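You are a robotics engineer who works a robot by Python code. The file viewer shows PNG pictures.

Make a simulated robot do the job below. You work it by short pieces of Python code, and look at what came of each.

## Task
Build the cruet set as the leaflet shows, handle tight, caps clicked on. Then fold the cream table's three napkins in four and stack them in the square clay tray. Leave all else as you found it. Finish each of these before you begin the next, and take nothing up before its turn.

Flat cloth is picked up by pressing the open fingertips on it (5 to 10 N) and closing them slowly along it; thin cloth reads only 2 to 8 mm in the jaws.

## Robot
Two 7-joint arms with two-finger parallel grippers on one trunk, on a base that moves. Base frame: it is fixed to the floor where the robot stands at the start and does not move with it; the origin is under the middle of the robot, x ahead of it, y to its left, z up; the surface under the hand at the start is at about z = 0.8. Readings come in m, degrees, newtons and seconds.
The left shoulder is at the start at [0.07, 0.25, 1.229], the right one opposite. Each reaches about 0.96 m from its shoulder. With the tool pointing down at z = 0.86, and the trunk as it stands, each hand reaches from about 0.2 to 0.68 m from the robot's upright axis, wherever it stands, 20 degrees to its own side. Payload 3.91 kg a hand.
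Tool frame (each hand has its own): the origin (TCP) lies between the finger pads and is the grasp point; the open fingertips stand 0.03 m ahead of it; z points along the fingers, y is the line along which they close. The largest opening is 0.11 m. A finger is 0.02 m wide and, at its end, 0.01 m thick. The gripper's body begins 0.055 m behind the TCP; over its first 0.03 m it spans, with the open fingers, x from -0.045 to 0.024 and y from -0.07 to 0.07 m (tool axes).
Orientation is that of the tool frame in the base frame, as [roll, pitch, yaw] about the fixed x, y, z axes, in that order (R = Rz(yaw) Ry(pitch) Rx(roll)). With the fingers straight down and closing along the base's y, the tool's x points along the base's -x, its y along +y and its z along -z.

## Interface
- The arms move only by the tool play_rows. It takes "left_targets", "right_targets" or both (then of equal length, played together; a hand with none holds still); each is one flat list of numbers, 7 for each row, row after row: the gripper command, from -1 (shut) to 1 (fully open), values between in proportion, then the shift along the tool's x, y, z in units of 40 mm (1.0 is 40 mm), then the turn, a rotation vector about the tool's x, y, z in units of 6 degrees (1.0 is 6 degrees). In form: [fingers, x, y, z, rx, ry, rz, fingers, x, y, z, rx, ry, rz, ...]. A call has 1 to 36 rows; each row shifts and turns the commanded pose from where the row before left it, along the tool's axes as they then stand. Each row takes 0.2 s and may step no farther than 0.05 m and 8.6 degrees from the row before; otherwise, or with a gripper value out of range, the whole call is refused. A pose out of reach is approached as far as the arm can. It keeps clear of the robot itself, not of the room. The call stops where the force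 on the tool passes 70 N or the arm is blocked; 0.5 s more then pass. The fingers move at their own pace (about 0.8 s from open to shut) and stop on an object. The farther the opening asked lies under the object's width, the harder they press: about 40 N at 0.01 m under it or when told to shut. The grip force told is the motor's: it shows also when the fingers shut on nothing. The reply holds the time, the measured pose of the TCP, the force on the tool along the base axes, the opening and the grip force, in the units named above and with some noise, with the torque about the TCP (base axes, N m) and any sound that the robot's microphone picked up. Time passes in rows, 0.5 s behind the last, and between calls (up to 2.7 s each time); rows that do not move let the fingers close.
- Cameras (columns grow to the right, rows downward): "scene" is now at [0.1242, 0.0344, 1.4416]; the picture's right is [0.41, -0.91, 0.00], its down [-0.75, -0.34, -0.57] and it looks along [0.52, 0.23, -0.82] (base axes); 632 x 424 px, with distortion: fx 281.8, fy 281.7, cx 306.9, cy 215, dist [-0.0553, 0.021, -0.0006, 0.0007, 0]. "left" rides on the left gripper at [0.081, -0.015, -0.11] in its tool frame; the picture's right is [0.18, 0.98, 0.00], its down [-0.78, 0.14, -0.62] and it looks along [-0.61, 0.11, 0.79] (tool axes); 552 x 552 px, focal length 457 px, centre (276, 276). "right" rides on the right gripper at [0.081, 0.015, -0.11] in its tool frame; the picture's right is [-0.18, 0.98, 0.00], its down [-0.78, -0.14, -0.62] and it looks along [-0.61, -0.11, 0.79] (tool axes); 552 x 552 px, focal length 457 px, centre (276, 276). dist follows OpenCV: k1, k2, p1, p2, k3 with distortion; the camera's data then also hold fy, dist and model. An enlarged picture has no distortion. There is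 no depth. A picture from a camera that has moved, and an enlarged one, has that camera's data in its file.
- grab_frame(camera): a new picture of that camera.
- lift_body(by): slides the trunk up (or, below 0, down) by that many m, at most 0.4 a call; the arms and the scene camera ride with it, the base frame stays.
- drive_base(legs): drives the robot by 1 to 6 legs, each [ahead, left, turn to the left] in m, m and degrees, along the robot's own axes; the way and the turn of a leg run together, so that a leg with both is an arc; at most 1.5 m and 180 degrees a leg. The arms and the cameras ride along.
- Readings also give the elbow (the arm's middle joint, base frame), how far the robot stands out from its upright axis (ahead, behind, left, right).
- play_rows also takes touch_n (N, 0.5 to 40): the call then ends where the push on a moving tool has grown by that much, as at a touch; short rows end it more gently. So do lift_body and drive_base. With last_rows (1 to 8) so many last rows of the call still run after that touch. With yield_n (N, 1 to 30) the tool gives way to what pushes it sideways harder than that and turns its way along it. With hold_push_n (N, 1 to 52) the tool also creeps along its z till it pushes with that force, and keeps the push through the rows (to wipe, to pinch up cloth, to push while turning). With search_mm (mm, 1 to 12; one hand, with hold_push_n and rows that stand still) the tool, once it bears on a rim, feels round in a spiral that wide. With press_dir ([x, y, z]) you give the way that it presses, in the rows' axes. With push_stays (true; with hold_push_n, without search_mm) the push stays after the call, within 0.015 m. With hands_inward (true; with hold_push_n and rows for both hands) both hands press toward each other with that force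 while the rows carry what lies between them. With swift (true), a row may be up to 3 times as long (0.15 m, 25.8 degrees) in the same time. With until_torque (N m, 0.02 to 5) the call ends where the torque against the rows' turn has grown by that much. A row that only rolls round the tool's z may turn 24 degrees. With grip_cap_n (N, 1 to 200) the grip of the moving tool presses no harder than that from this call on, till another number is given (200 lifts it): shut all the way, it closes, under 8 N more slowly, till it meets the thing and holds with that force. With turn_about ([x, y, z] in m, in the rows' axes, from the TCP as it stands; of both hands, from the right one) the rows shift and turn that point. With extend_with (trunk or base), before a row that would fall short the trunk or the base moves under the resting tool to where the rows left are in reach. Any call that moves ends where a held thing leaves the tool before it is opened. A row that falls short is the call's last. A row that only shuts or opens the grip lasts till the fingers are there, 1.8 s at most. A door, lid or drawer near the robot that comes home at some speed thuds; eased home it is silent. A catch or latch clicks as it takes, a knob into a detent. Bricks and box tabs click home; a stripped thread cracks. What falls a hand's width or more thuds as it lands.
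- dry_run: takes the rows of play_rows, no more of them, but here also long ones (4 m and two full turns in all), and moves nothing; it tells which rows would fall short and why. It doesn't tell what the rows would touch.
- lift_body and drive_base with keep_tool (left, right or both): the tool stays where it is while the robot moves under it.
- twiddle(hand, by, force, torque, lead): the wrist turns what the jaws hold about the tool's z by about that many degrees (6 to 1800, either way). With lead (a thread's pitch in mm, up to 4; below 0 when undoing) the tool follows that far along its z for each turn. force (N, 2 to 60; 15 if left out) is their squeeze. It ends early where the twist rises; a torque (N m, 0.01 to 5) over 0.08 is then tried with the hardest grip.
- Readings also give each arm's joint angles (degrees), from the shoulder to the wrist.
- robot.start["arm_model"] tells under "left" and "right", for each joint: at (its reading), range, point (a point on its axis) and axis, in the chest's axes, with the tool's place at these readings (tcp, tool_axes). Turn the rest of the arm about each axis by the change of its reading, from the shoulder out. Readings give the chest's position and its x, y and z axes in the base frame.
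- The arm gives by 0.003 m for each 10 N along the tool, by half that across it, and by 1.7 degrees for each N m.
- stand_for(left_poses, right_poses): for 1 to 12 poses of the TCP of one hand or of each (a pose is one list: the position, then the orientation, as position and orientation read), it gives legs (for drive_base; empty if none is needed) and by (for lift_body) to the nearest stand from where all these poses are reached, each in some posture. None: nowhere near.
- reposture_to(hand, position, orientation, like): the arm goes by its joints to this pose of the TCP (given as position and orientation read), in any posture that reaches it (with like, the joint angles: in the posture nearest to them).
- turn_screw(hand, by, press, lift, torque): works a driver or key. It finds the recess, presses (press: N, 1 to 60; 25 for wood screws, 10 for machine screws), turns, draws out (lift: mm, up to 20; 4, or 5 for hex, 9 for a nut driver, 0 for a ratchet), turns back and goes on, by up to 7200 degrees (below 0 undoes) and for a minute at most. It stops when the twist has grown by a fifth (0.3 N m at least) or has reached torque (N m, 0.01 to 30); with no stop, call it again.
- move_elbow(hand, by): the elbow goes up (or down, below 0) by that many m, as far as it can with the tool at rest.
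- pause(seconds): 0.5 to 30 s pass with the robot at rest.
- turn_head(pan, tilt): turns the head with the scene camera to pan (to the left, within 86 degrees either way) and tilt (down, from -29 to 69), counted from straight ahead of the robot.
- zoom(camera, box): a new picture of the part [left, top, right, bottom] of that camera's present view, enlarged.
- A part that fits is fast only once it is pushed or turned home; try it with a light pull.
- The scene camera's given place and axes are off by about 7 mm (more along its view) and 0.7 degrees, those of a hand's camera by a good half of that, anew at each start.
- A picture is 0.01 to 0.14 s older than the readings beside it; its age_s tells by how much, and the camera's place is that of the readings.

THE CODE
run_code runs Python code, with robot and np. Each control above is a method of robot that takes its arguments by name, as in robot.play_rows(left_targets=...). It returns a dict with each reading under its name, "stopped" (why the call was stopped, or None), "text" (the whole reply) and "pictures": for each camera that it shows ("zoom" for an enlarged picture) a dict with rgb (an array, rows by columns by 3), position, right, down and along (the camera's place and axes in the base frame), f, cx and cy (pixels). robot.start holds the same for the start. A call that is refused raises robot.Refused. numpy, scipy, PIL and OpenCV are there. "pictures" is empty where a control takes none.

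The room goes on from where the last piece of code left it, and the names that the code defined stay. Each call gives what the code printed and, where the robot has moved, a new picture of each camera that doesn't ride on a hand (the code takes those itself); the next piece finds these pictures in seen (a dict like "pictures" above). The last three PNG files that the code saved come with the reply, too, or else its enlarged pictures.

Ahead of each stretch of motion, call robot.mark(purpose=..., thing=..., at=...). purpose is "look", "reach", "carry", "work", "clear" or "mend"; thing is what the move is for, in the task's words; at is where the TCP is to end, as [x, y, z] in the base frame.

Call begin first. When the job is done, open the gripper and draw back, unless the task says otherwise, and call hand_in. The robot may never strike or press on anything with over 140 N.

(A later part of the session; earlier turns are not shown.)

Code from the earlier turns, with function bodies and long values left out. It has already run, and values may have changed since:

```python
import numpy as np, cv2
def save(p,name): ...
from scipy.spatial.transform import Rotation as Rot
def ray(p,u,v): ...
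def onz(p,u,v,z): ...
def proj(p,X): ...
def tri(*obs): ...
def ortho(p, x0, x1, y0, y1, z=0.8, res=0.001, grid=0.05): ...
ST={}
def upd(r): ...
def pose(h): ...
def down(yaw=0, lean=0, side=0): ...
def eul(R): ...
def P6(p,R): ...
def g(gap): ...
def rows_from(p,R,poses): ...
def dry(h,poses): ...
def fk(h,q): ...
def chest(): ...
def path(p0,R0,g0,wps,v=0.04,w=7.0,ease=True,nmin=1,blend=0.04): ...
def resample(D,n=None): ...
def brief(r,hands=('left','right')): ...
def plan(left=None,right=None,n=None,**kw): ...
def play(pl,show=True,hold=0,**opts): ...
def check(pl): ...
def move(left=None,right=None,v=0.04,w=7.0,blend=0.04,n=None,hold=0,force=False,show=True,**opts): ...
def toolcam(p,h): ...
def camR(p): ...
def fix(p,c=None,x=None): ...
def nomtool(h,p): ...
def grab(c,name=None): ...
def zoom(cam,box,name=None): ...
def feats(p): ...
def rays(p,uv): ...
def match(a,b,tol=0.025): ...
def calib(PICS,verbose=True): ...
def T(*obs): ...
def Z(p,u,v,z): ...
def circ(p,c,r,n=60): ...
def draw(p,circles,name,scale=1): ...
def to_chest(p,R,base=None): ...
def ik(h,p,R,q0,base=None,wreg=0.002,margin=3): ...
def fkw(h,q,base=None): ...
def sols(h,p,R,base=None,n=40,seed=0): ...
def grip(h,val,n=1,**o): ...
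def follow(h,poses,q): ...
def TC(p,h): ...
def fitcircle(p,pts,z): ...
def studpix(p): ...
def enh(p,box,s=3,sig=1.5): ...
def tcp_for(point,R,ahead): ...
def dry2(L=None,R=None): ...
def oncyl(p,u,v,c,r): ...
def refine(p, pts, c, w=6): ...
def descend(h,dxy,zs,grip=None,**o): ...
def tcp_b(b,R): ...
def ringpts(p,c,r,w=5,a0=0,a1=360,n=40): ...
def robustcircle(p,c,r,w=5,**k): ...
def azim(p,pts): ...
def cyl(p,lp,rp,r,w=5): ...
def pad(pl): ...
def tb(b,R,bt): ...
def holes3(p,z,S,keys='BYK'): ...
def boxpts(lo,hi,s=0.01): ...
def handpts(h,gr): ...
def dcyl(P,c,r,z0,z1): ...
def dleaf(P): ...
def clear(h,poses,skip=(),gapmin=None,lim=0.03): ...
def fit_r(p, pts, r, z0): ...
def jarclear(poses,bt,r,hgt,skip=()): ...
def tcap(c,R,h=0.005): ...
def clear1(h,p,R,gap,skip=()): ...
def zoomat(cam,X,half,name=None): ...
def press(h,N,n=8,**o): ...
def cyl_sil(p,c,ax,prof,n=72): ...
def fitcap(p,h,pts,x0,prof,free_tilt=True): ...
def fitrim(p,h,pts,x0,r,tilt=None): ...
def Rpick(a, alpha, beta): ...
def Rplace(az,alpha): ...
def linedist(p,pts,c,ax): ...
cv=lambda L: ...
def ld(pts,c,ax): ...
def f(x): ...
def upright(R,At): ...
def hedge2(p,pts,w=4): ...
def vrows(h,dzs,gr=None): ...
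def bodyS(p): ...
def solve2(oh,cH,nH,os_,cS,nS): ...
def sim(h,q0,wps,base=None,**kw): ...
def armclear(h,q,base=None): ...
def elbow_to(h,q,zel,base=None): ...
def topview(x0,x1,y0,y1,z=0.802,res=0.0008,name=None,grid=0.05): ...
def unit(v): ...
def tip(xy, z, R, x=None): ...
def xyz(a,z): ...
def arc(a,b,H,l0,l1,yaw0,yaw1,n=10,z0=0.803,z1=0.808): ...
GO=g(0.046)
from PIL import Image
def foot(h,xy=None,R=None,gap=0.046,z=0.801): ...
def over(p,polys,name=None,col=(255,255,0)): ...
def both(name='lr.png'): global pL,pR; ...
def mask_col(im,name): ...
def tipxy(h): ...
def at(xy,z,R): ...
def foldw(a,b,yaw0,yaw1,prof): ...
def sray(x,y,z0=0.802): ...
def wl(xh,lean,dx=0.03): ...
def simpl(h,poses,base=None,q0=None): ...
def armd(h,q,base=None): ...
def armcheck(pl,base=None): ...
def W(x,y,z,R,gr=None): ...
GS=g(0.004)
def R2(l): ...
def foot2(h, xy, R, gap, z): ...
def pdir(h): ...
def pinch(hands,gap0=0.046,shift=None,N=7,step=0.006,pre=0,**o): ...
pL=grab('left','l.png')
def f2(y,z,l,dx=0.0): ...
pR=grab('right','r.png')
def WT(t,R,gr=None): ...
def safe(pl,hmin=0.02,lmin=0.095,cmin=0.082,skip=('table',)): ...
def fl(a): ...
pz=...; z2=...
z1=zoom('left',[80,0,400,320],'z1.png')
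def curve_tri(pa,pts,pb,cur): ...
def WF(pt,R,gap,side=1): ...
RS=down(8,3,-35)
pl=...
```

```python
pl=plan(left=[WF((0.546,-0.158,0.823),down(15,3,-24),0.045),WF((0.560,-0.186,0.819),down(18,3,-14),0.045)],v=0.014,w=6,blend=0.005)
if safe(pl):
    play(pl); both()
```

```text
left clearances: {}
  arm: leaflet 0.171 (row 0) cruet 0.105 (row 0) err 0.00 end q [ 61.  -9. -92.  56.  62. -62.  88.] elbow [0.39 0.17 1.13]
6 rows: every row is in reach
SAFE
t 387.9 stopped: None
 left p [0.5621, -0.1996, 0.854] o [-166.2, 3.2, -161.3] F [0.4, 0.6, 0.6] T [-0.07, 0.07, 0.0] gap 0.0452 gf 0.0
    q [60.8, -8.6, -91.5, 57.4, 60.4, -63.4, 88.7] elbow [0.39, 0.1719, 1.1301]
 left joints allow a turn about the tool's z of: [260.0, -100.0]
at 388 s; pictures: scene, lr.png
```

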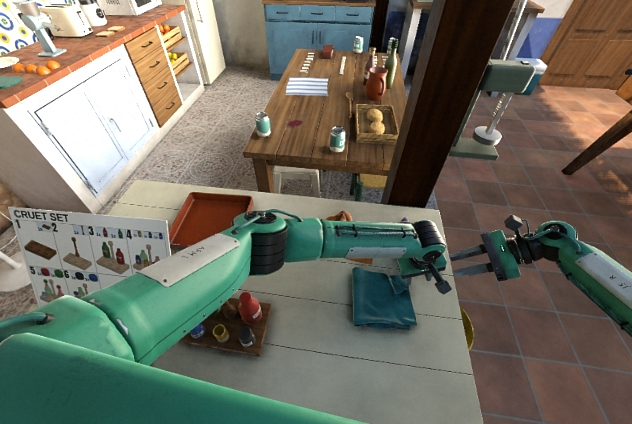

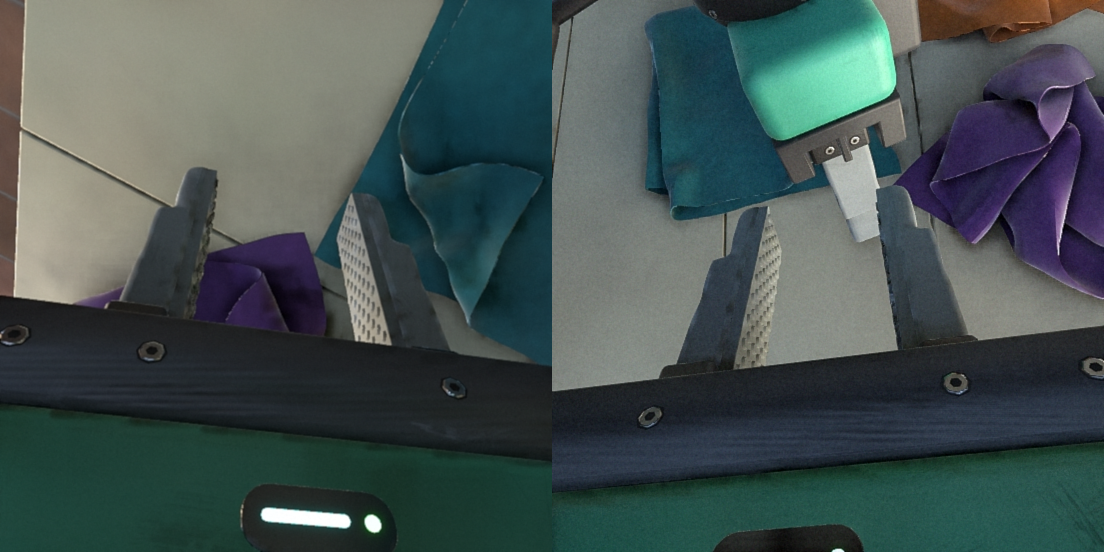

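```python
pz=zoomat('scene',[0.52,-0.12,0.81],36,'z.png')
im=ortho(fix(pL),0.44,0.62,-0.22,-0.08,0.81,0.0003,0.02); save(im,'o.png')
print(Z(pL,545,178,0.81),Z(pL,402,158,0.812),Z(pL,470,325,0.815))
```

```text
[ 0.5139 -0.14    0.81  ] [ 0.5328 -0.1809  0.812 ] [ 0.5726 -0.1166  0.815 ]
at 388 s; pictures: z.png, o.png
```

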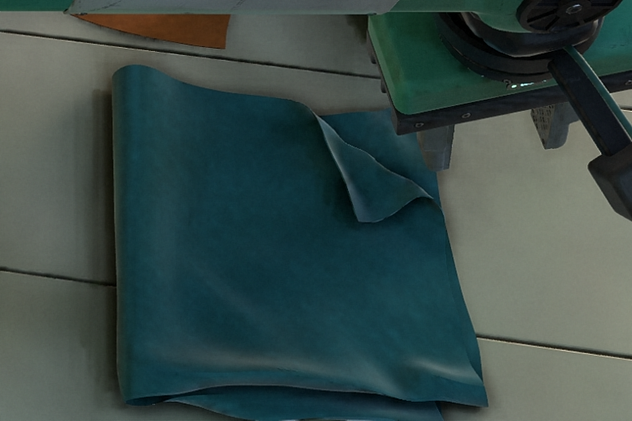

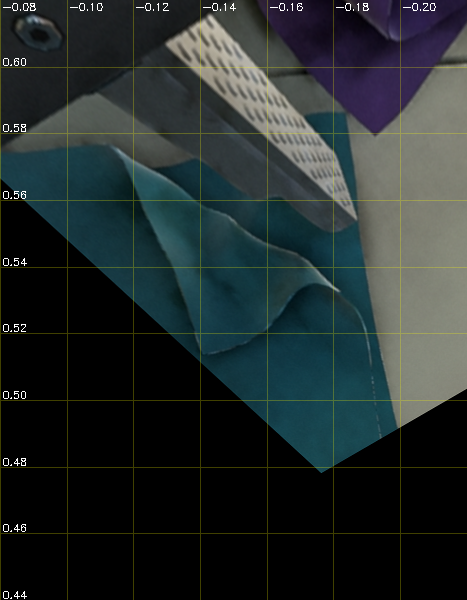

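```python
RK=down(-25,6)
pl=plan(left=[WT((0.55,-0.195,0.845),down(10,4,-8),g(0.025)),WT((0.497,-0.129,0.84),RK,GS),WT((0.497,-0.129,0.8068),RK,GS)],v=0.028,w=7,blend=0.008)
p,R,gr=pl['left'][-1]
pl['left']+=resample(path(p,R,gr,[WT((0.535,-0.153,0.8072),RK,GS),WT((0.578,-0.180,0.8068),RK,GS)],v=0.012,blend=0.004))
if safe(pl):
    robot.mark(purpose='mend',thing='teal napkin, dog-ear',at=fl(pl['left'][-1][0]))
    play(pl); both(); pz=zoomat('scene',[0.52,-0.12,0.81],36,'z.png')
```

```text
left clearances: {}
  arm: leaflet 0.228 (row 7) cruet 0.155 (row 8) err 0.00 end q [ 64. -13. -99.  47.  68. -67.  42.] elbow [0.39 0.14 1.15]
18 rows: every row is in reach
SAFE
t 392.2 stopped: None
 left p [0.576, -0.1785, 0.8367] o [-179.7, 5.8, 155.0] F [0.2, 1.0, 0.7] T [-0.13, 0.05, 0.01] gap 0.0043 gf 0.0
    q [64.4, -13.1, -99.3, 47.8, 68.8, -66.6, 42.1] elbow [0.3939, 0.1419, 1.152]
 left joints allow a turn about the tool's z of: [210.0, -140.0]
at 392 s; pictures: scene, lr.png, z.png
```

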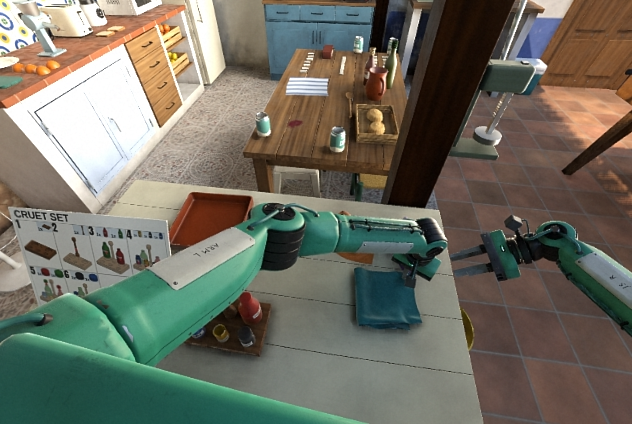

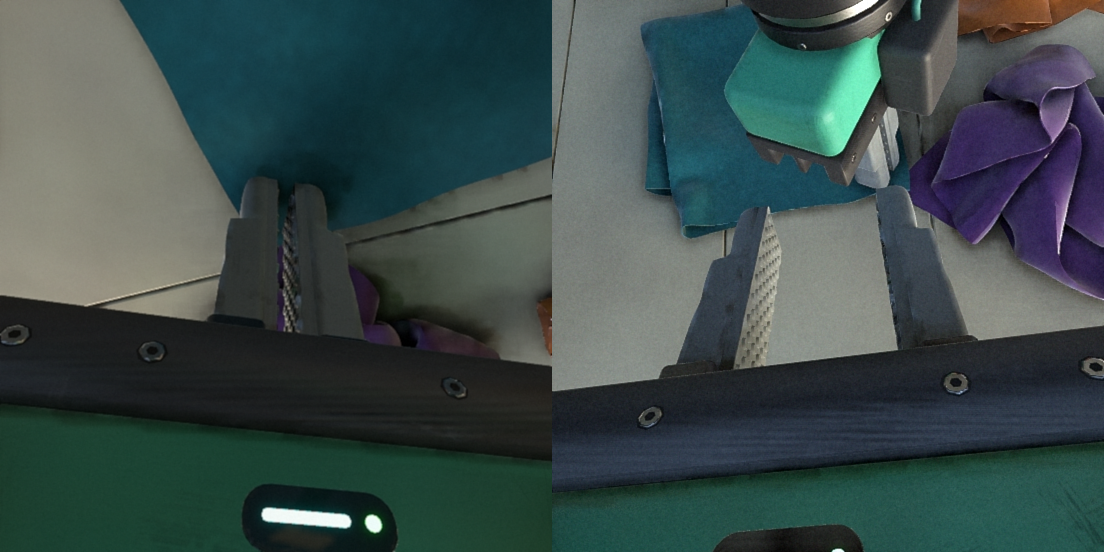

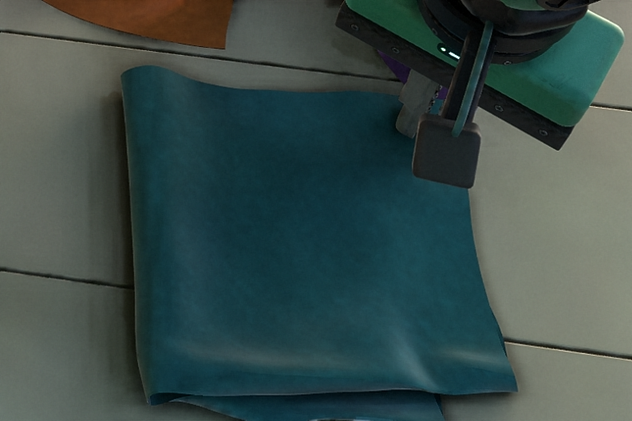

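```python
GC=g(0.038)
pl=plan(left=[WT((0.578,-0.18,0.835),down(-22,6),GS),WT((0.497,-0.045,0.865),down(5,0),GC)],v=0.032,w=7,blend=0.012)
if safe(pl):
    robot.mark(purpose='reach',thing='teal napkin, closed edge',at=[0.497,-0.042,0.838])
    play(pl); both()
    a=ortho(fix(pL),0.38,0.62,-0.12,0.04,0.812,0.0004,0.02); b=ortho(fix(pR),0.38,0.62,-0.24,0.02,0.808,0.0004,0.02); save(np.hstack([a,b]),'o.png')
```

```text
left clearances: {}
  arm: leaflet 0.172 (row 6) cruet 0.164 (row 6) err 0.00 end q [ 67.  11. -97.  87.  68. -78.  85.] elbow [0.41 0.31 1.17]
7 rows: every row is in reach
SAFE
t 393.9 stopped: None
 left p [0.4957, -0.0447, 0.8951] o [179.9, 0.5, -175.0] F [0.3, 0.4, 0.6] T [-0.05, 0.04, 0.01] gap 0.0374 gf 0.1
    q [67.4, 11.1, -97.0, 88.1, 67.1, -78.6, 85.7] elbow [0.413, 0.3089, 1.168]
 left joints allow a turn about the tool's z of: [260.0, -120.0]
at 394 s; pictures: scene, lr.png, o.png
```

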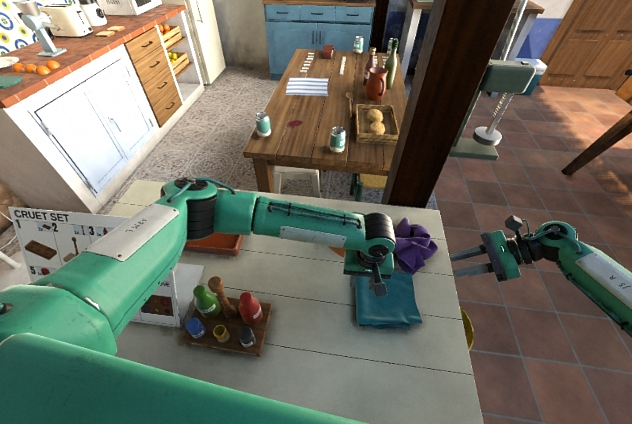

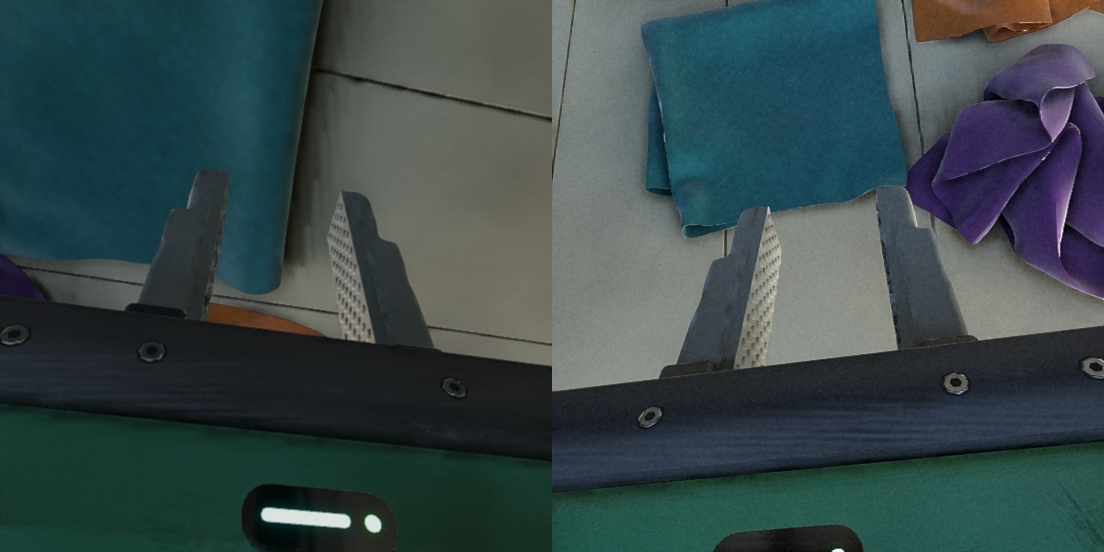

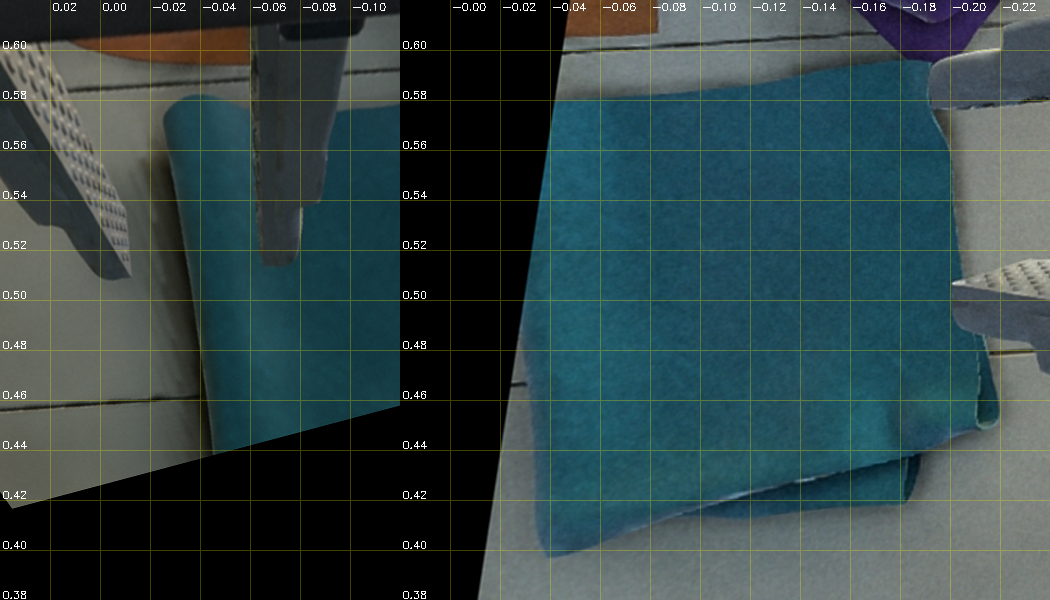

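```python
RC=down(11,0); c=np.array([0.497,-0.0445])
ps=[WT(xyz(c,z),RC,GC) for z in(0.845,0.825,0.812,0.8055)]+[WT(xyz(c+[0,0.0003*i],0.8052),RC,g(x)) for i,x in enumerate((0.030,0.021,0.012,0.0))]
play({'left':ps},hold=1); both()
```

```text
t 401.5 stopped: None
 left p [0.4971, -0.0439, 0.8354] o [180.0, -0.3, -169.0] F [0.7, 1.0, 3.2] T [-0.08, 0.03, 0.0] gap 0.0049 gf 11.2
    q [62.9, 9.6, -98.6, 81.5, 64.7, -74.1, 88.4] elbow [0.4, 0.299, 1.137]
 left joints allow a turn about the tool's z of: [260.0, -120.0]
at 402 s; pictures: scene, lr.png
```

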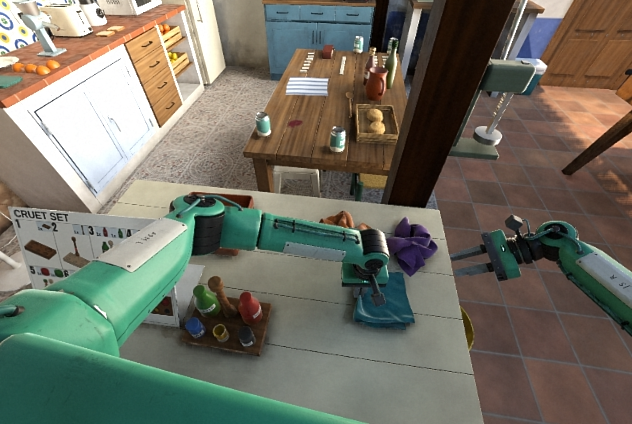

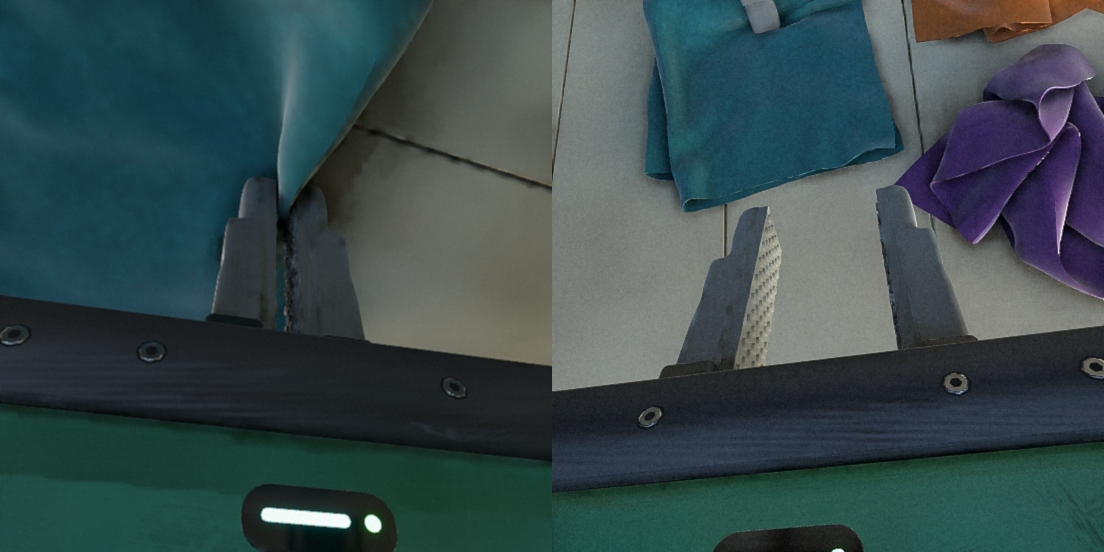

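```python
pl=plan(left=[WT((0.499,-0.06,0.86),down(11,0),-1),WT((0.505,-0.055,0.985),down(10,0),-1),WT((0.55,0.17,1.015),down(8,0),-1),WT((0.635,0.48,1.015),down(6,0),-1),WT((0.642,0.565,1.005),down(6,0),-1)],v=0.034,w=7,blend=0.035)
if safe(pl):
    robot.mark(purpose='carry',thing='teal napkin',at=[0.66,0.41,0.86])
    play(pl); pL=grab('left','l.png'); pz=zoomat('scene',[0.65,0.52,0.9],60,'z.png')
```

```text
left clearances: {}
  arm: leaflet 0.168 (row 0) cruet 0.134 (row 0) err 0.00 end q [ 78.  58. -85.  62.  87. -82.  11.] elbow [0.28 0.57 1.28]
27 rows: every row is in reach
SAFE
t 408.1 stopped: None
 left p [0.6414, 0.5652, 1.0333] o [179.8, 0.1, -173.9] F [0.5, 0.5, 0.3] T [-0.07, 0.06, 0.0] gap 0.0046 gf 9.8
    q [77.2, 58.3, -83.7, 64.4, 85.6, -82.7, 12.1] elbow [0.269, 0.5819, 1.273]
 left joints allow a turn about the tool's z of: [180.0, -160.0]
at 409 s; pictures: scene, l.png, z.png
```

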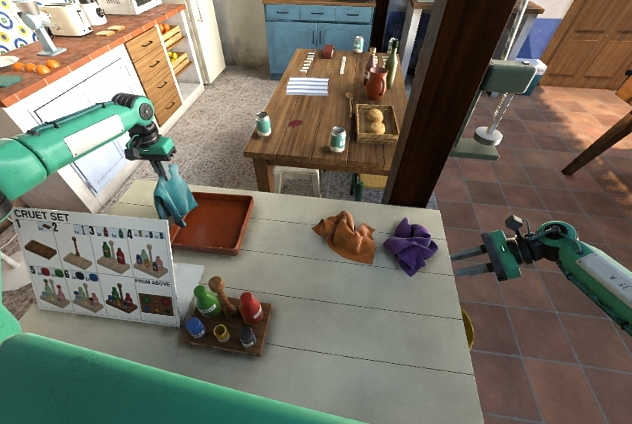

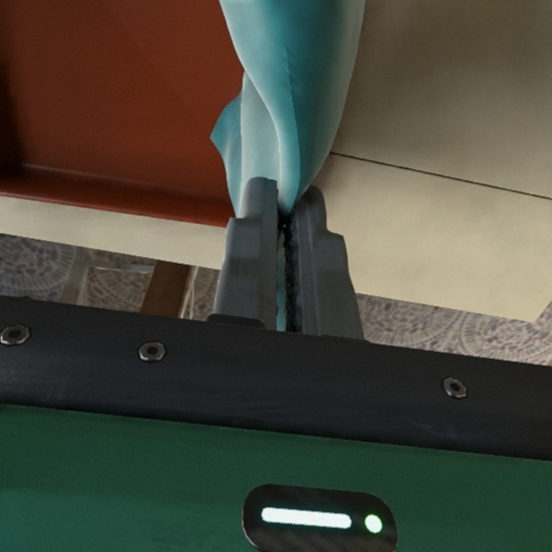

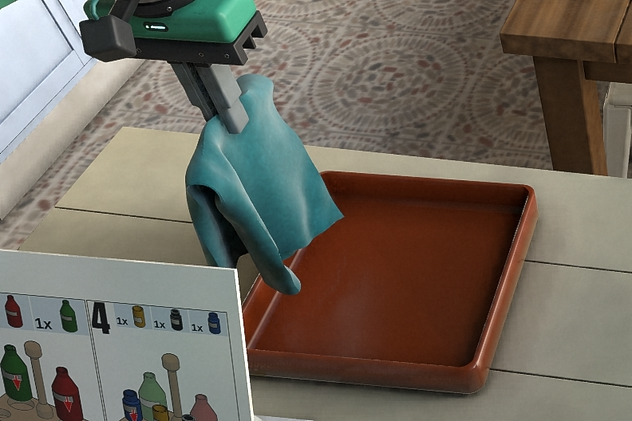

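```python
for nm,uv in(('near R',(292,290)),('far R',(343,216)),('near top',(190,187)),('far top',(262,76))):
    print(nm,[np.round(Z(pz,*uv,z),3).tolist() for z in((0.84,0.855,0.87,0.885) if 'top' not in nm else (0.96,0.98,1.0,1.02))])
print('far R tri',T((pz,343,216),(pL,211,138)))
for nm,uv in(('FR',(533,187)),('NR',(484,372)),('NL',(243,352)),('FL',(320,172))): print(nm,Z(pz,*uv,0.833))
print('floor',[np.round(Z(pz,*uv,0.808),3).tolist() for uv in((522,207),(470,358),(330,196))])
```

```text
near R [[0.598, 0.544, 0.84], [0.588, 0.533, 0.855], [0.577, 0.522, 0.87], [0.567, 0.511, 0.885]]
far R [[0.698, 0.543, 0.84], [0.685, 0.531, 0.855], [0.673, 0.52, 0.87], [0.661, 0.509, 0.885]]
near top [[0.603, 0.6, 0.96], [0.586, 0.58, 0.98], [0.57, 0.56, 1.0], [0.553, 0.54, 1.02]]
far top [[0.757, 0.62, 0.96], [0.735, 0.599, 0.98], [0.713, 0.578, 1.0], [0.691, 0.558, 1.02]]
far R tri (array([0.686 , 0.5319, 0.8544]), [0.0, 0.0])
FR [0.7846 0.3713 0.833 ]
NR [0.552  0.3339 0.833 ]
NL [0.5267 0.5564 0.833 ]
FL [0.7589 0.6029 0.833 ]
floor [[0.777, 0.385, 0.808], [0.579, 0.364, 0.808], [0.749, 0.594, 0.808]]
at 409 s; pictures: none, as the robot has not moved
```

```python
def ty(y,z,side,gr=-1,lean=5,dx=0.0): return WT((0.6526-(y-0.472)*0.105+dx,y,z),down(6,lean,side),gr)
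pl=plan(left=[ty(0.655,1.0,0),ty(0.655,0.968,0),ty(0.58,0.962,8),ty(0.50,0.915,24),ty(0.452,0.865,36)],v=0.024,w=6,blend=0.018)
if safe(pl):
    play(pl); pL=grab('left','l.png'); pz=zoomat('scene',[0.65,0.49,0.84],50,'z.png')
```

```text
left clearances: {}
  arm: leaflet 0.084 (row 17) cruet 0.209 (row 17) err 0.00 end q [ 70.  38. -99.  66.  52. -85.  45.] elbow [0.36 0.48 1.21]
18 rows: every row is in reach
NOT SAFE
at 409 s; pictures: scene
```

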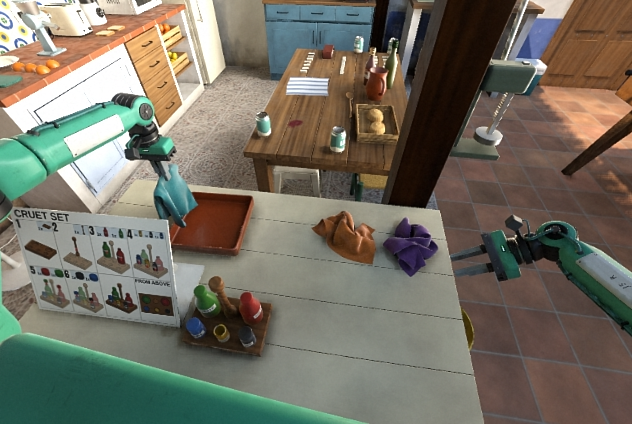

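```python
q=np.array(ST['left_joint angles'])
for side in(45,30):
  WW=[ty(0.655,1.0,0),ty(0.655,0.968,0),ty(0.58,0.962,8),ty(0.50,0.915,side*0.5),ty(0.452,0.865,side*0.8),ty(0.415,0.832,side)]
  for dz in(0,0.06,0.12):
    q2=elbow_to('left',q,ST['left_elbow'][2]+dz); o=sim('left',q2,WW,v=0.024)
    d=np.array([armd('left',qq) for qq,e in o]); print(side,dz,np.round(q2),'min',d.min(0).round(3),d[:,0].argmin(),len(o),'end',np.round(o[-1][0]),np.round(fkw('left',o[-1][0])[0][3],2),round(max(e for _,e in o),2))
```

```text
45 0 [ 77.  58. -83.  64.  85. -83.  12.] min [0.08  0.166] 18 22 end [  67.   28. -102.   58.   47.  -89.   49.] [0.38 0.42 1.18] 0.0
45 0.06 [  95.   57. -114.   64.  101.  -73.   11.] min [0.126 0.196] 17 22 end [  79.   22. -131.   58.   69.  -78.   55.] [0.41 0.39 1.24] 0.0
45 0.12 [ 109.   50. -144.   64.  121.  -62.    7.] min [0.152 0.209] 17 22 end [  84.   17. -147.   58.   83.  -70.   57.] [0.43 0.35 1.27] 0.0
30 0 [ 77.  58. -83.  64.  85. -83.  12.] min [0.074 0.191] 20 22 end [ 67.  35. -97.  64.  55. -80.  45.] [0.36 0.46 1.19] 0.0
30 0.06 [  95.   57. -114.   64.  101.  -73.   11.] min [0.119 0.218] 20 22 end [  81.   30. -127.   64.   74.  -68.   51.] [0.4  0.44 1.26] 0.0
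30 0.12 [ 109.   50. -144.   64.  121.  -62.    7.] min [0.147 0.231] 18 22 end [  89.   23. -147.   64.   89.  -57.   53.] [0.42 0.4  1.3 ] 0.0
at 409 s; pictures: none, as the robot has not moved
```

```python
r=upd(robot.move_elbow(hand='left',by=0.06)); brief(r,['left'])
pl=plan(left=[ty(0.655,1.0,0),ty(0.655,0.968,0),ty(0.58,0.962,8),ty(0.50,0.915,24),ty(0.452,0.865,36)],v=0.024,w=6,blend=0.018)
if safe(pl):
    play(pl); pL=grab('left','l.png'); pz=zoomat('scene',[0.65,0.49,0.84],50,'z.png')
```

```text
t 410.2 stopped: None
 left p [0.642, 0.5647, 1.034] o [-179.8, 0.1, -173.9] F [0.5, 0.3, 0.4] T [-0.05, 0.08, 0.01] gap 0.0046 gf 9.9
    q [95.4, 56.6, -115.8, 64.1, 102.6, -71.9, 10.9] elbow [0.282, 0.5759, 1.335]
left clearances: {}
  arm: leaflet 0.128 (row 17) cruet 0.234 (row 17) err 0.00 end q [  85.   32. -130.   66.   72.  -72.   52.] elbow [0.39 0.45 1.28]
18 rows: every row is in reach
SAFE
t 415.0 stopped: None
 left p [0.6528, 0.4352, 0.8891] o [143.6, 4.2, -177.1] F [0.1, 0.4, 0.8] T [-0.13, 0.0, 0.0] gap 0.0043 gf 9.2
    q [82.3, 34.4, -123.3, 68.0, 66.5, -75.3, 51.6] elbow [0.3821, 0.464, 1.2659]
 left joints allow a turn about the tool's z of: [220.0, -130.0]
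at 415 s; pictures: scene, l.png, z.png
```

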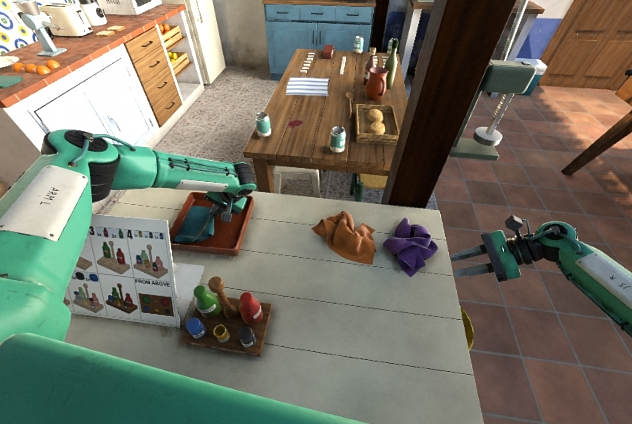

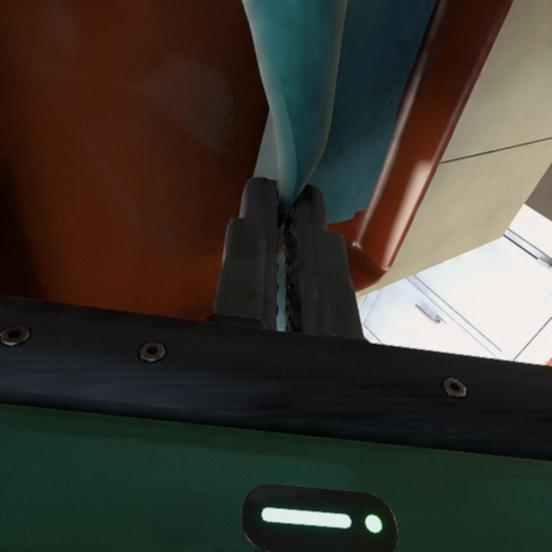

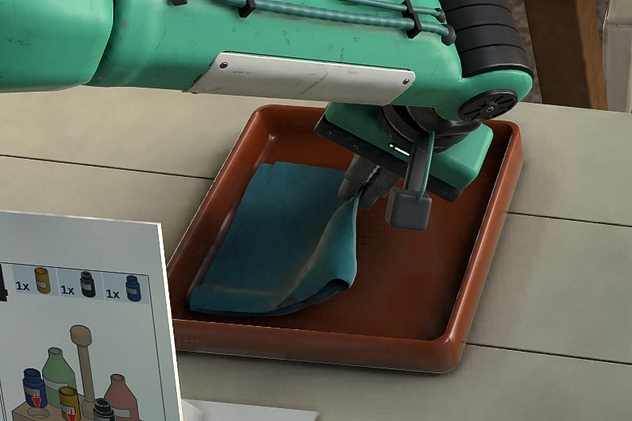

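```python
for uv in((262,163),(192,303),(255,316)): print(Z(pz,*uv,0.812))
for uv in((270,132),(186,318),(443,339),(503,150)): print('floor',Z(pz,*uv,0.808))
print(tipxy('left'))
```

```text
[0.7114 0.5842 0.812 ]
[0.56   0.5644 0.812 ]
[0.5589 0.5095 0.812 ]
floor [0.7517 0.599  0.808 ]
floor [0.5482 0.5643 0.808 ]
floor [0.5716 0.3596 0.808 ]
floor [0.7738 0.3853 0.808 ]
[0.6537 0.4531 0.865 ]
at 415 s; pictures: none, as the robot has not moved
```

```python
pl=plan(left=[ty(0.428,0.846,42,dx=0.006),ty(0.411,0.831,47,dx=0.010)],v=0.014,w=6,blend=0.006)
p,R,_=pl['left'][-1]; fz=R.apply([0,0,1])
pl['left']+=[(p+[0,-0.002,0.001],R,g(0.014)),(p-0.006*fz+[0,-0.004,0.003],R,g(0.026)),(p-0.018*fz+[0,-0.007,0.004],R,g(0.032))]
p,R,gr=pl['left'][-1]
pl['left']+=resample(path(p,R,gr,[(p-0.03*fz+[0,-0.003,0.002],R,gr),WT((0.66,0.30,0.93),down(6,5,20),g(0.04))],v=0.03,w=7,blend=0.012))
if safe(pl):
    robot.mark(purpose='carry',thing='teal napkin',at=fl(pl['left'][4][0]))
    play({'left':pl['left'][:-len(pl['left'])+8]},show=False) if False else None
    k=next(i for i,(a,b,c_) in enumerate(pl['left']) if c_>-0.99)
    play({'left':pl['left'][:k]},show=False)
    robot.mark(purpose='clear',thing='teal napkin',at=fl(pl['left'][-1][0]))
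    play({'left':pl['left'][k:]}); pL=grab('left','l.png'); pz=zoomat('scene',[0.65,0.47,0.82],45,'z.png')
```

```text
left clearances: {}
  arm: leaflet 0.118 (row 0) cruet 0.189 (row 5) err 0.00 end q [  86.   32. -113.   77.   76.  -78.   55.] elbow [0.4  0.45 1.29]
15 rows: every row is in reach
SAFE
t 419.7 stopped: None
 left p [0.6577, 0.2897, 0.958] o [159.9, 5.0, -176.1] F [0.2, 0.8, 0.8] T [-0.14, 0.03, 0.01] gap 0.0383 gf 0.1
    q [84.1, 33.3, -108.7, 78.3, 72.6, -80.4, 55.4] elbow [0.3899, 0.4561, 1.2802]
 left joints allow a turn about the tool's z of: [220.0, -120.0]
at 420 s; pictures: scene, l.png, z.png
```

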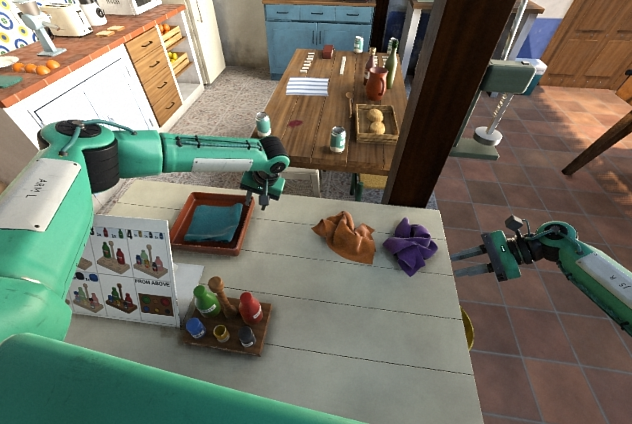

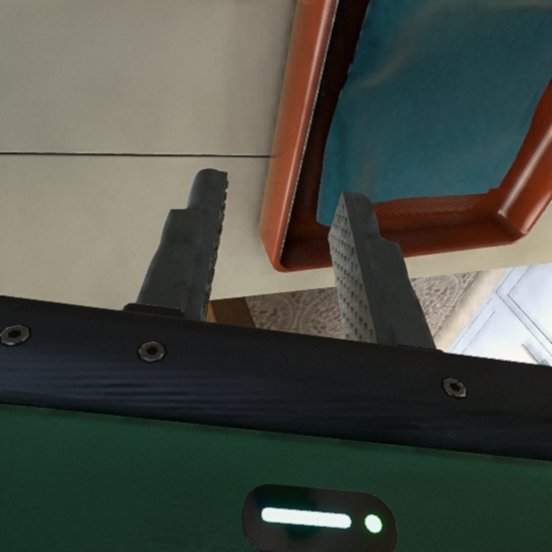

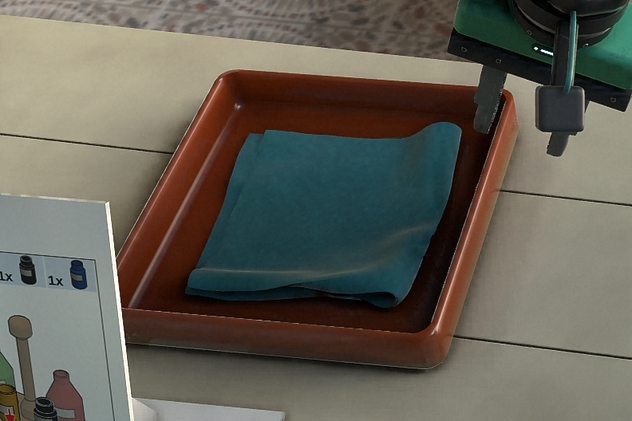

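```python
pO=zoomat('scene',[0.70,0.03,0.82],33,'o.png'); pP=zoomat('scene',[0.69,-0.18,0.82],33,'p.png')
pR=grab('right'); pPr=zoom('right',[312,0,552,300],'pr.png')
```

```text
at 420 s; pictures: o.png, p.png, pr.png
```

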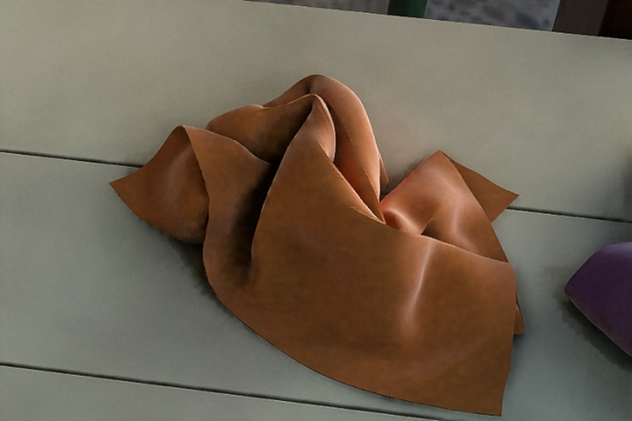

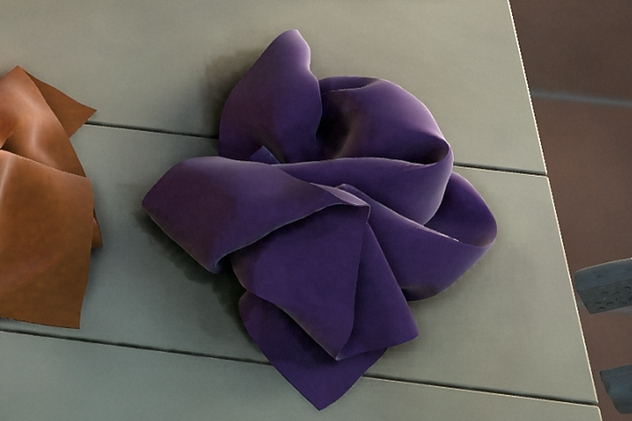

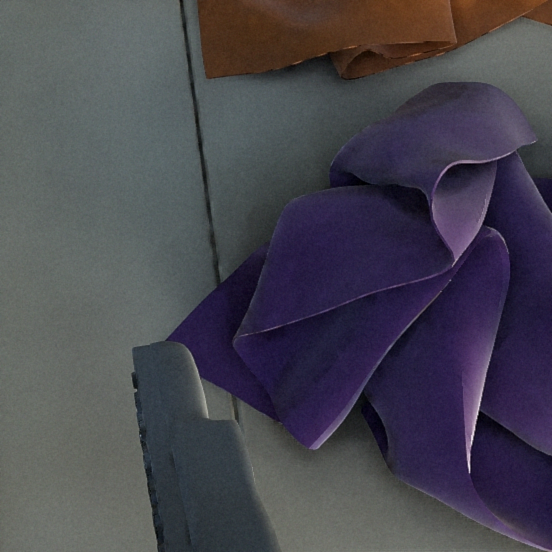

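```python
for nm,uv,z in(('C1',(501,415),0.802),('e1',(400,396),0.802),('C2',(110,182),0.802),('K',(183,127),0.84),('S',(170,236),0.802)): print(nm,Z(pO,*uv,z))
pl=plan(left=[WT((0.705,0.135,0.885),down(-48,5),g(0.036))],right=[WT((0.58,-0.16,0.93),down(-40,-25),GO),WT((0.617,-0.040,0.86),down(3,0),GO)],v=0.036,w=7.5,blend=0.02)
if safe(pl):
    robot.mark(purpose='reach',thing='orange napkin, two corners',at=[0.617,-0.04,0.83])
    play(pl); both()
```

```text
C1 [ 0.6083 -0.0734  0.802 ]
e1 [ 0.6088 -0.0251  0.802 ]
C2 [0.7103 0.1394 0.802 ]
K [0.7239 0.1035 0.84  ]
S [0.6813 0.1014 0.802 ]
left clearances: {}
  arm: leaflet 0.180 (row 12) cruet 0.228 (row 14) err 0.00 end q [  76.   20. -100.   60.   87.  -66.   -6.] elbow [0.42 0.37 1.23]
right clearances: {}
  arm: leaflet 0.495 (row 14) cruet 0.377 (row 14) err 0.00 end q [  64.   15.  -86.   71. -113.   80. -126.] elbow [ 0.4  -0.33  1.15]
15 rows: every row is in reach
SAFE
t 423.9 stopped: None
 left p [0.7044, 0.1377, 0.9148] o [-179.8, 4.7, 132.3] F [0.2, 0.7, 0.7] T [-0.09, 0.04, -0.01] gap 0.0354 gf 0.0
    q [77.1, 20.1, -101.3, 61.0, 87.1, -65.7, -5.2] elbow [0.4188, 0.3709, 1.2328]
 right p [0.6177, -0.0404, 0.8897] o [-179.9, 0.2, -177.0] F [-0.2, -0.3, -0.6] T [0.03, -0.02, 0.01] gap 0.0447 gf 0.1
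    q [64.3, 15.7, -85.3, 72.0, -113.4, 80.0, -125.5] elbow [0.4011, -0.3372, 1.154]
 left joints allow a turn about the tool's z of: [160.0, -180.0]
 right joints allow a turn about the tool's z of: [320.0, -50.0]
at 424 s; pictures: scene, lr.png
```

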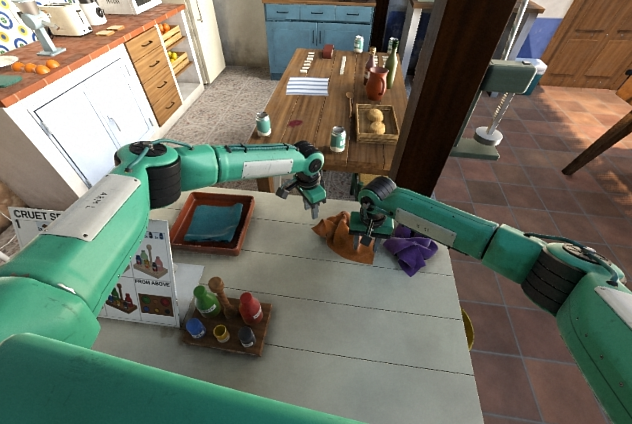

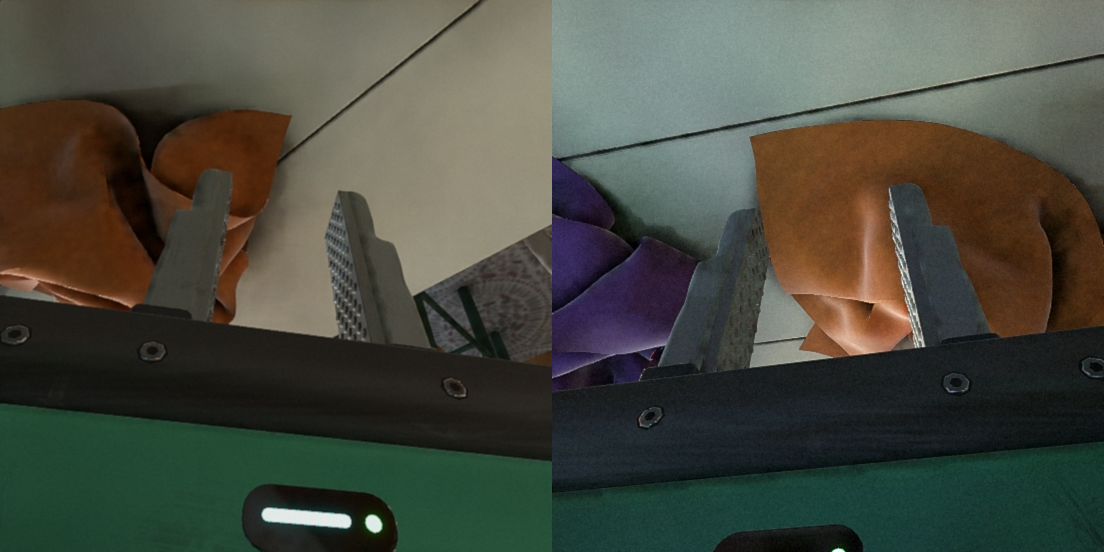

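```python
z1=zoom('left',[100,70,330,300],'z1.png')
print('C2',T((pO,110,182),(pL,291,115)),'K',T((pO,183,127),(pL,253,217)))
curve_tri(pO,[(125,178),(140,168),(155,156),(170,137)],pL,[(291,115),(282,150),(274,180),(264,203),(253,217)])
curve_tri(pO,[(125,202),(145,221),(170,236),(195,242)],pL,[(291,115),(260,112),(225,112),(190,118),(165,135),(152,160)])
print('C1',T((pO,501,415),(pR,198,136)),Z(pR,198,136,0.801),Z(pR,320,121,0.801),Z(pR,260,125,0.801))
curve_tri(pO,[(450,407),(400,396),(350,379),(300,354),(250,322)],pR,[(198,136),(250,125),(320,120),(390,125),(450,143),(500,170),(540,215)])
```

```text
C2 (array([0.7082, 0.1383, 0.8056]), [0.0008, 0.0008]) K (array([0.7247, 0.1032, 0.8404]), [0.0009, 0.0009])
(125, 178) [0.7139 0.132  0.803 ] 0.2
(140, 168) [0.7191 0.1249 0.807 ] 0.2
(155, 156) [0.724  0.1178 0.813 ] 0.3
(170, 137) [0.726  0.1105 0.828 ] 0.2
(125, 202) [0.7041 0.1299 0.795 ] 5.3
(145, 221) [0.6937 0.117  0.795 ] 4.9
(170, 236) [0.6867 0.1022 0.795 ] 1.3
(195, 242) [0.6809 0.0881 0.801 ] 0.2
C1 (array([ 0.6052, -0.0727,  0.8065]), [0.0001, 0.0001]) [ 0.6072 -0.0738  0.801 ] [ 0.6071 -0.0198  0.801 ] [ 0.6057 -0.0459  0.801 ]
(450, 407) [ 0.6017 -0.0484  0.811 ] 0.1
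(400, 396) [ 0.6032 -0.0246  0.8105] 0.7
(350, 379) [ 0.6067 -0.0001  0.812 ] 0.1
(300, 354) [0.6153 0.0253 0.813 ] 0.7
(250, 322) [0.633  0.0522 0.807 ] 0.6
at 424 s; pictures: z1.png
```

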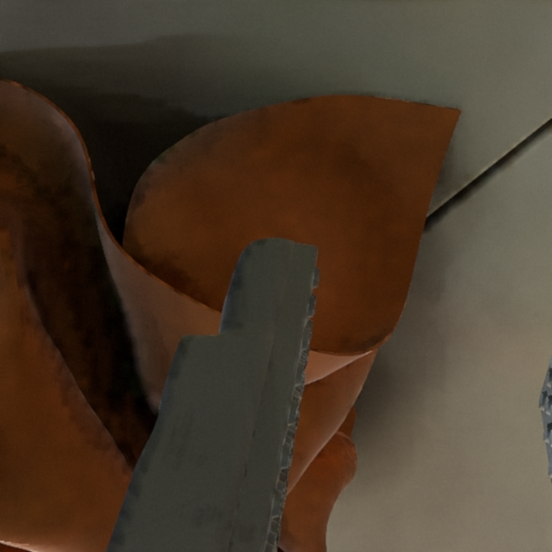

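```python
cL=np.array([0.7095,0.1225]); RLg=down(-36,3); cR=np.array([0.614,-0.0405]); RRg=down(1,0)
a=over(z1,foot('left',cL,RLg,0.030)); b=over(pR,foot('right',cR,RRg,0.042)); Image.fromarray(np.hstack([a,b])).save('lr.png')
over(pO,foot('left',cL,RLg,0.030)+foot('left',cL,RLg,0.030,0.835)+foot('right',cR,RRg,0.042),'o.png')
curve_tri(pO,[(192,150),(203,175),(208,205),(206,235),(204,262)],z1,[(378,348),(345,355),(305,350),(220,312),(170,290),(130,258),(100,215),(88,160),(60,110),(20,83)])
```

```text
(192, 150) [0.6977 0.0947 0.854 ] 0.6
(203, 175) [0.6868 0.0869 0.849 ] 1.1
(208, 205) [0.676  0.0821 0.8395] 1.1
(206, 235) [0.6682 0.0812 0.825 ] 1.2
(204, 262) [0.6569 0.0799 0.8175] 0.9
at 424 s; pictures: lr.png, o.png
```

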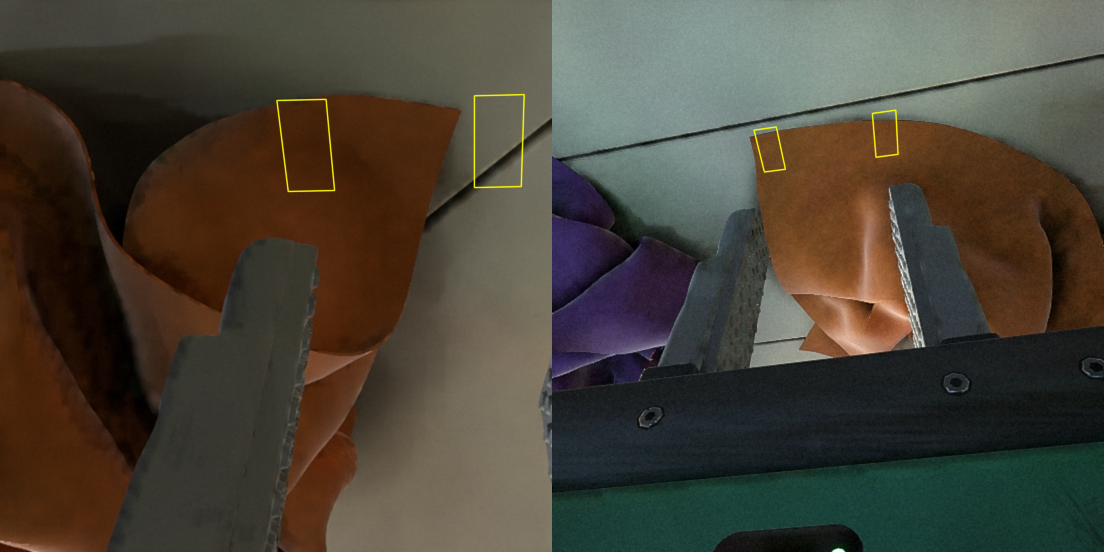

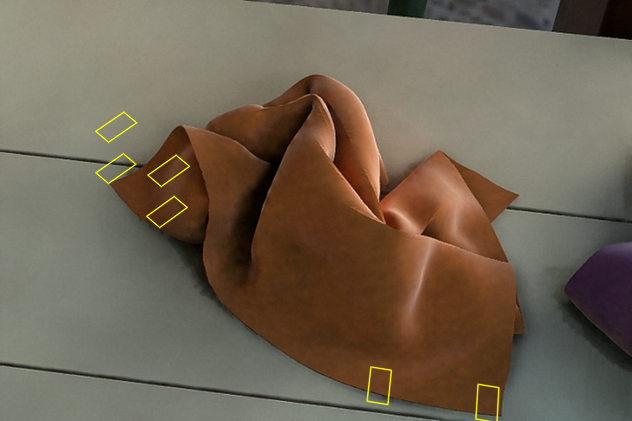

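```python
cL=np.array([0.7085,0.1215]); RLg=down(-41,1)*Rot.from_euler('x',1.5,degrees=True); cR=np.array([0.616,-0.0395]); RRg=down(1,0)
tdir=np.array([0.755,-0.656]); GL_=g(0.030); GR_=g(0.042)
T0={h:np.array(ST[h+'_ft_torque']) for h in('left','right')}; F0={h:np.array(ST[h+'_wrist_force']) for h in('left','right')}
pl=plan(left=[WT(xyz(cL-0.012*tdir,0.86),RLg,GL_),WT(xyz(cL-0.010*tdir,0.82),RLg,GL_),WT(xyz(cL,0.806),RLg,GL_)],right=[WT(xyz(cR,0.83),RRg,GR_),WT(xyz(cR,0.806),RRg,GR_)],v=0.02,blend=0.006)
def load(h):
    # where the push acts along the closing axis, in m from the middle
    p,R=pose(h); F=np.array(ST[h+'_wrist_force'])-F0[h]; Tq=np.array(ST[h+'_ft_torque'])-T0[h]
    Tq=Tq-np.cross(R.apply([0,0,0.03]),F); Ft=R.inv().apply(F); Tt=R.inv().apply(Tq)
    return round(float(Tt[0]/Ft[2]),4),round(float(F[2]),1)
if safe(pl):
    play(pl,show=False)
    r=upd(robot.play_rows(left_targets=[GL_,0,0,0,0,0,0]*6,right_targets=[GR_,0,0,0,0,0,0]*6,hold_push_n=8)); brief(r)
    print(load('left'),load('right')); both()
```

```text
left clearances: {}
  arm: leaflet 0.175 (row 3) cruet 0.180 (row 4) err 0.00 end q [  70.   10. -101.   42.   89.  -64.   -7.] elbow [0.42 0.3  1.18]
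right clearances: {}
  arm: leaflet 0.494 (row 2) cruet 0.358 (row 4) err 0.00 end q [  61.   13.  -87.   65. -115.   75. -126.] elbow [ 0.4  -0.32  1.13]
5 rows: every row is in reach
SAFE
t 426.8 stopped: None
 left p [0.7085, 0.1215, 0.8323] o [-178.5, 1.2, 139.1] F [-1.3, 2.8, 7.4] T [0.01, 0.19, 0.05] gap 0.0302 gf 0.2
    q [69.1, 10.1, -99.7, 42.0, 87.2, -64.8, -7.1] elbow [0.417, 0.303, 1.1769]
 right p [0.616, -0.0396, 0.831] o [179.8, 0.0, -179.3] F [-1.4, -1.7, 8.4] T [0.16, 0.02, 0.04] gap 0.0418 gf 0.1
    q [60.4, 12.9, -86.9, 64.6, -115.0, 74.5, -126.3] elbow [0.3919, -0.3183, 1.129]
 left joints allow a turn about the tool's z of: [160.0, -180.0]
 right joints allow a turn about the tool's z of: [320.0, -40.0]
(-0.0051, 6.7) (0.019, 9.0)
at 427 s; pictures: scene, lr.png
```

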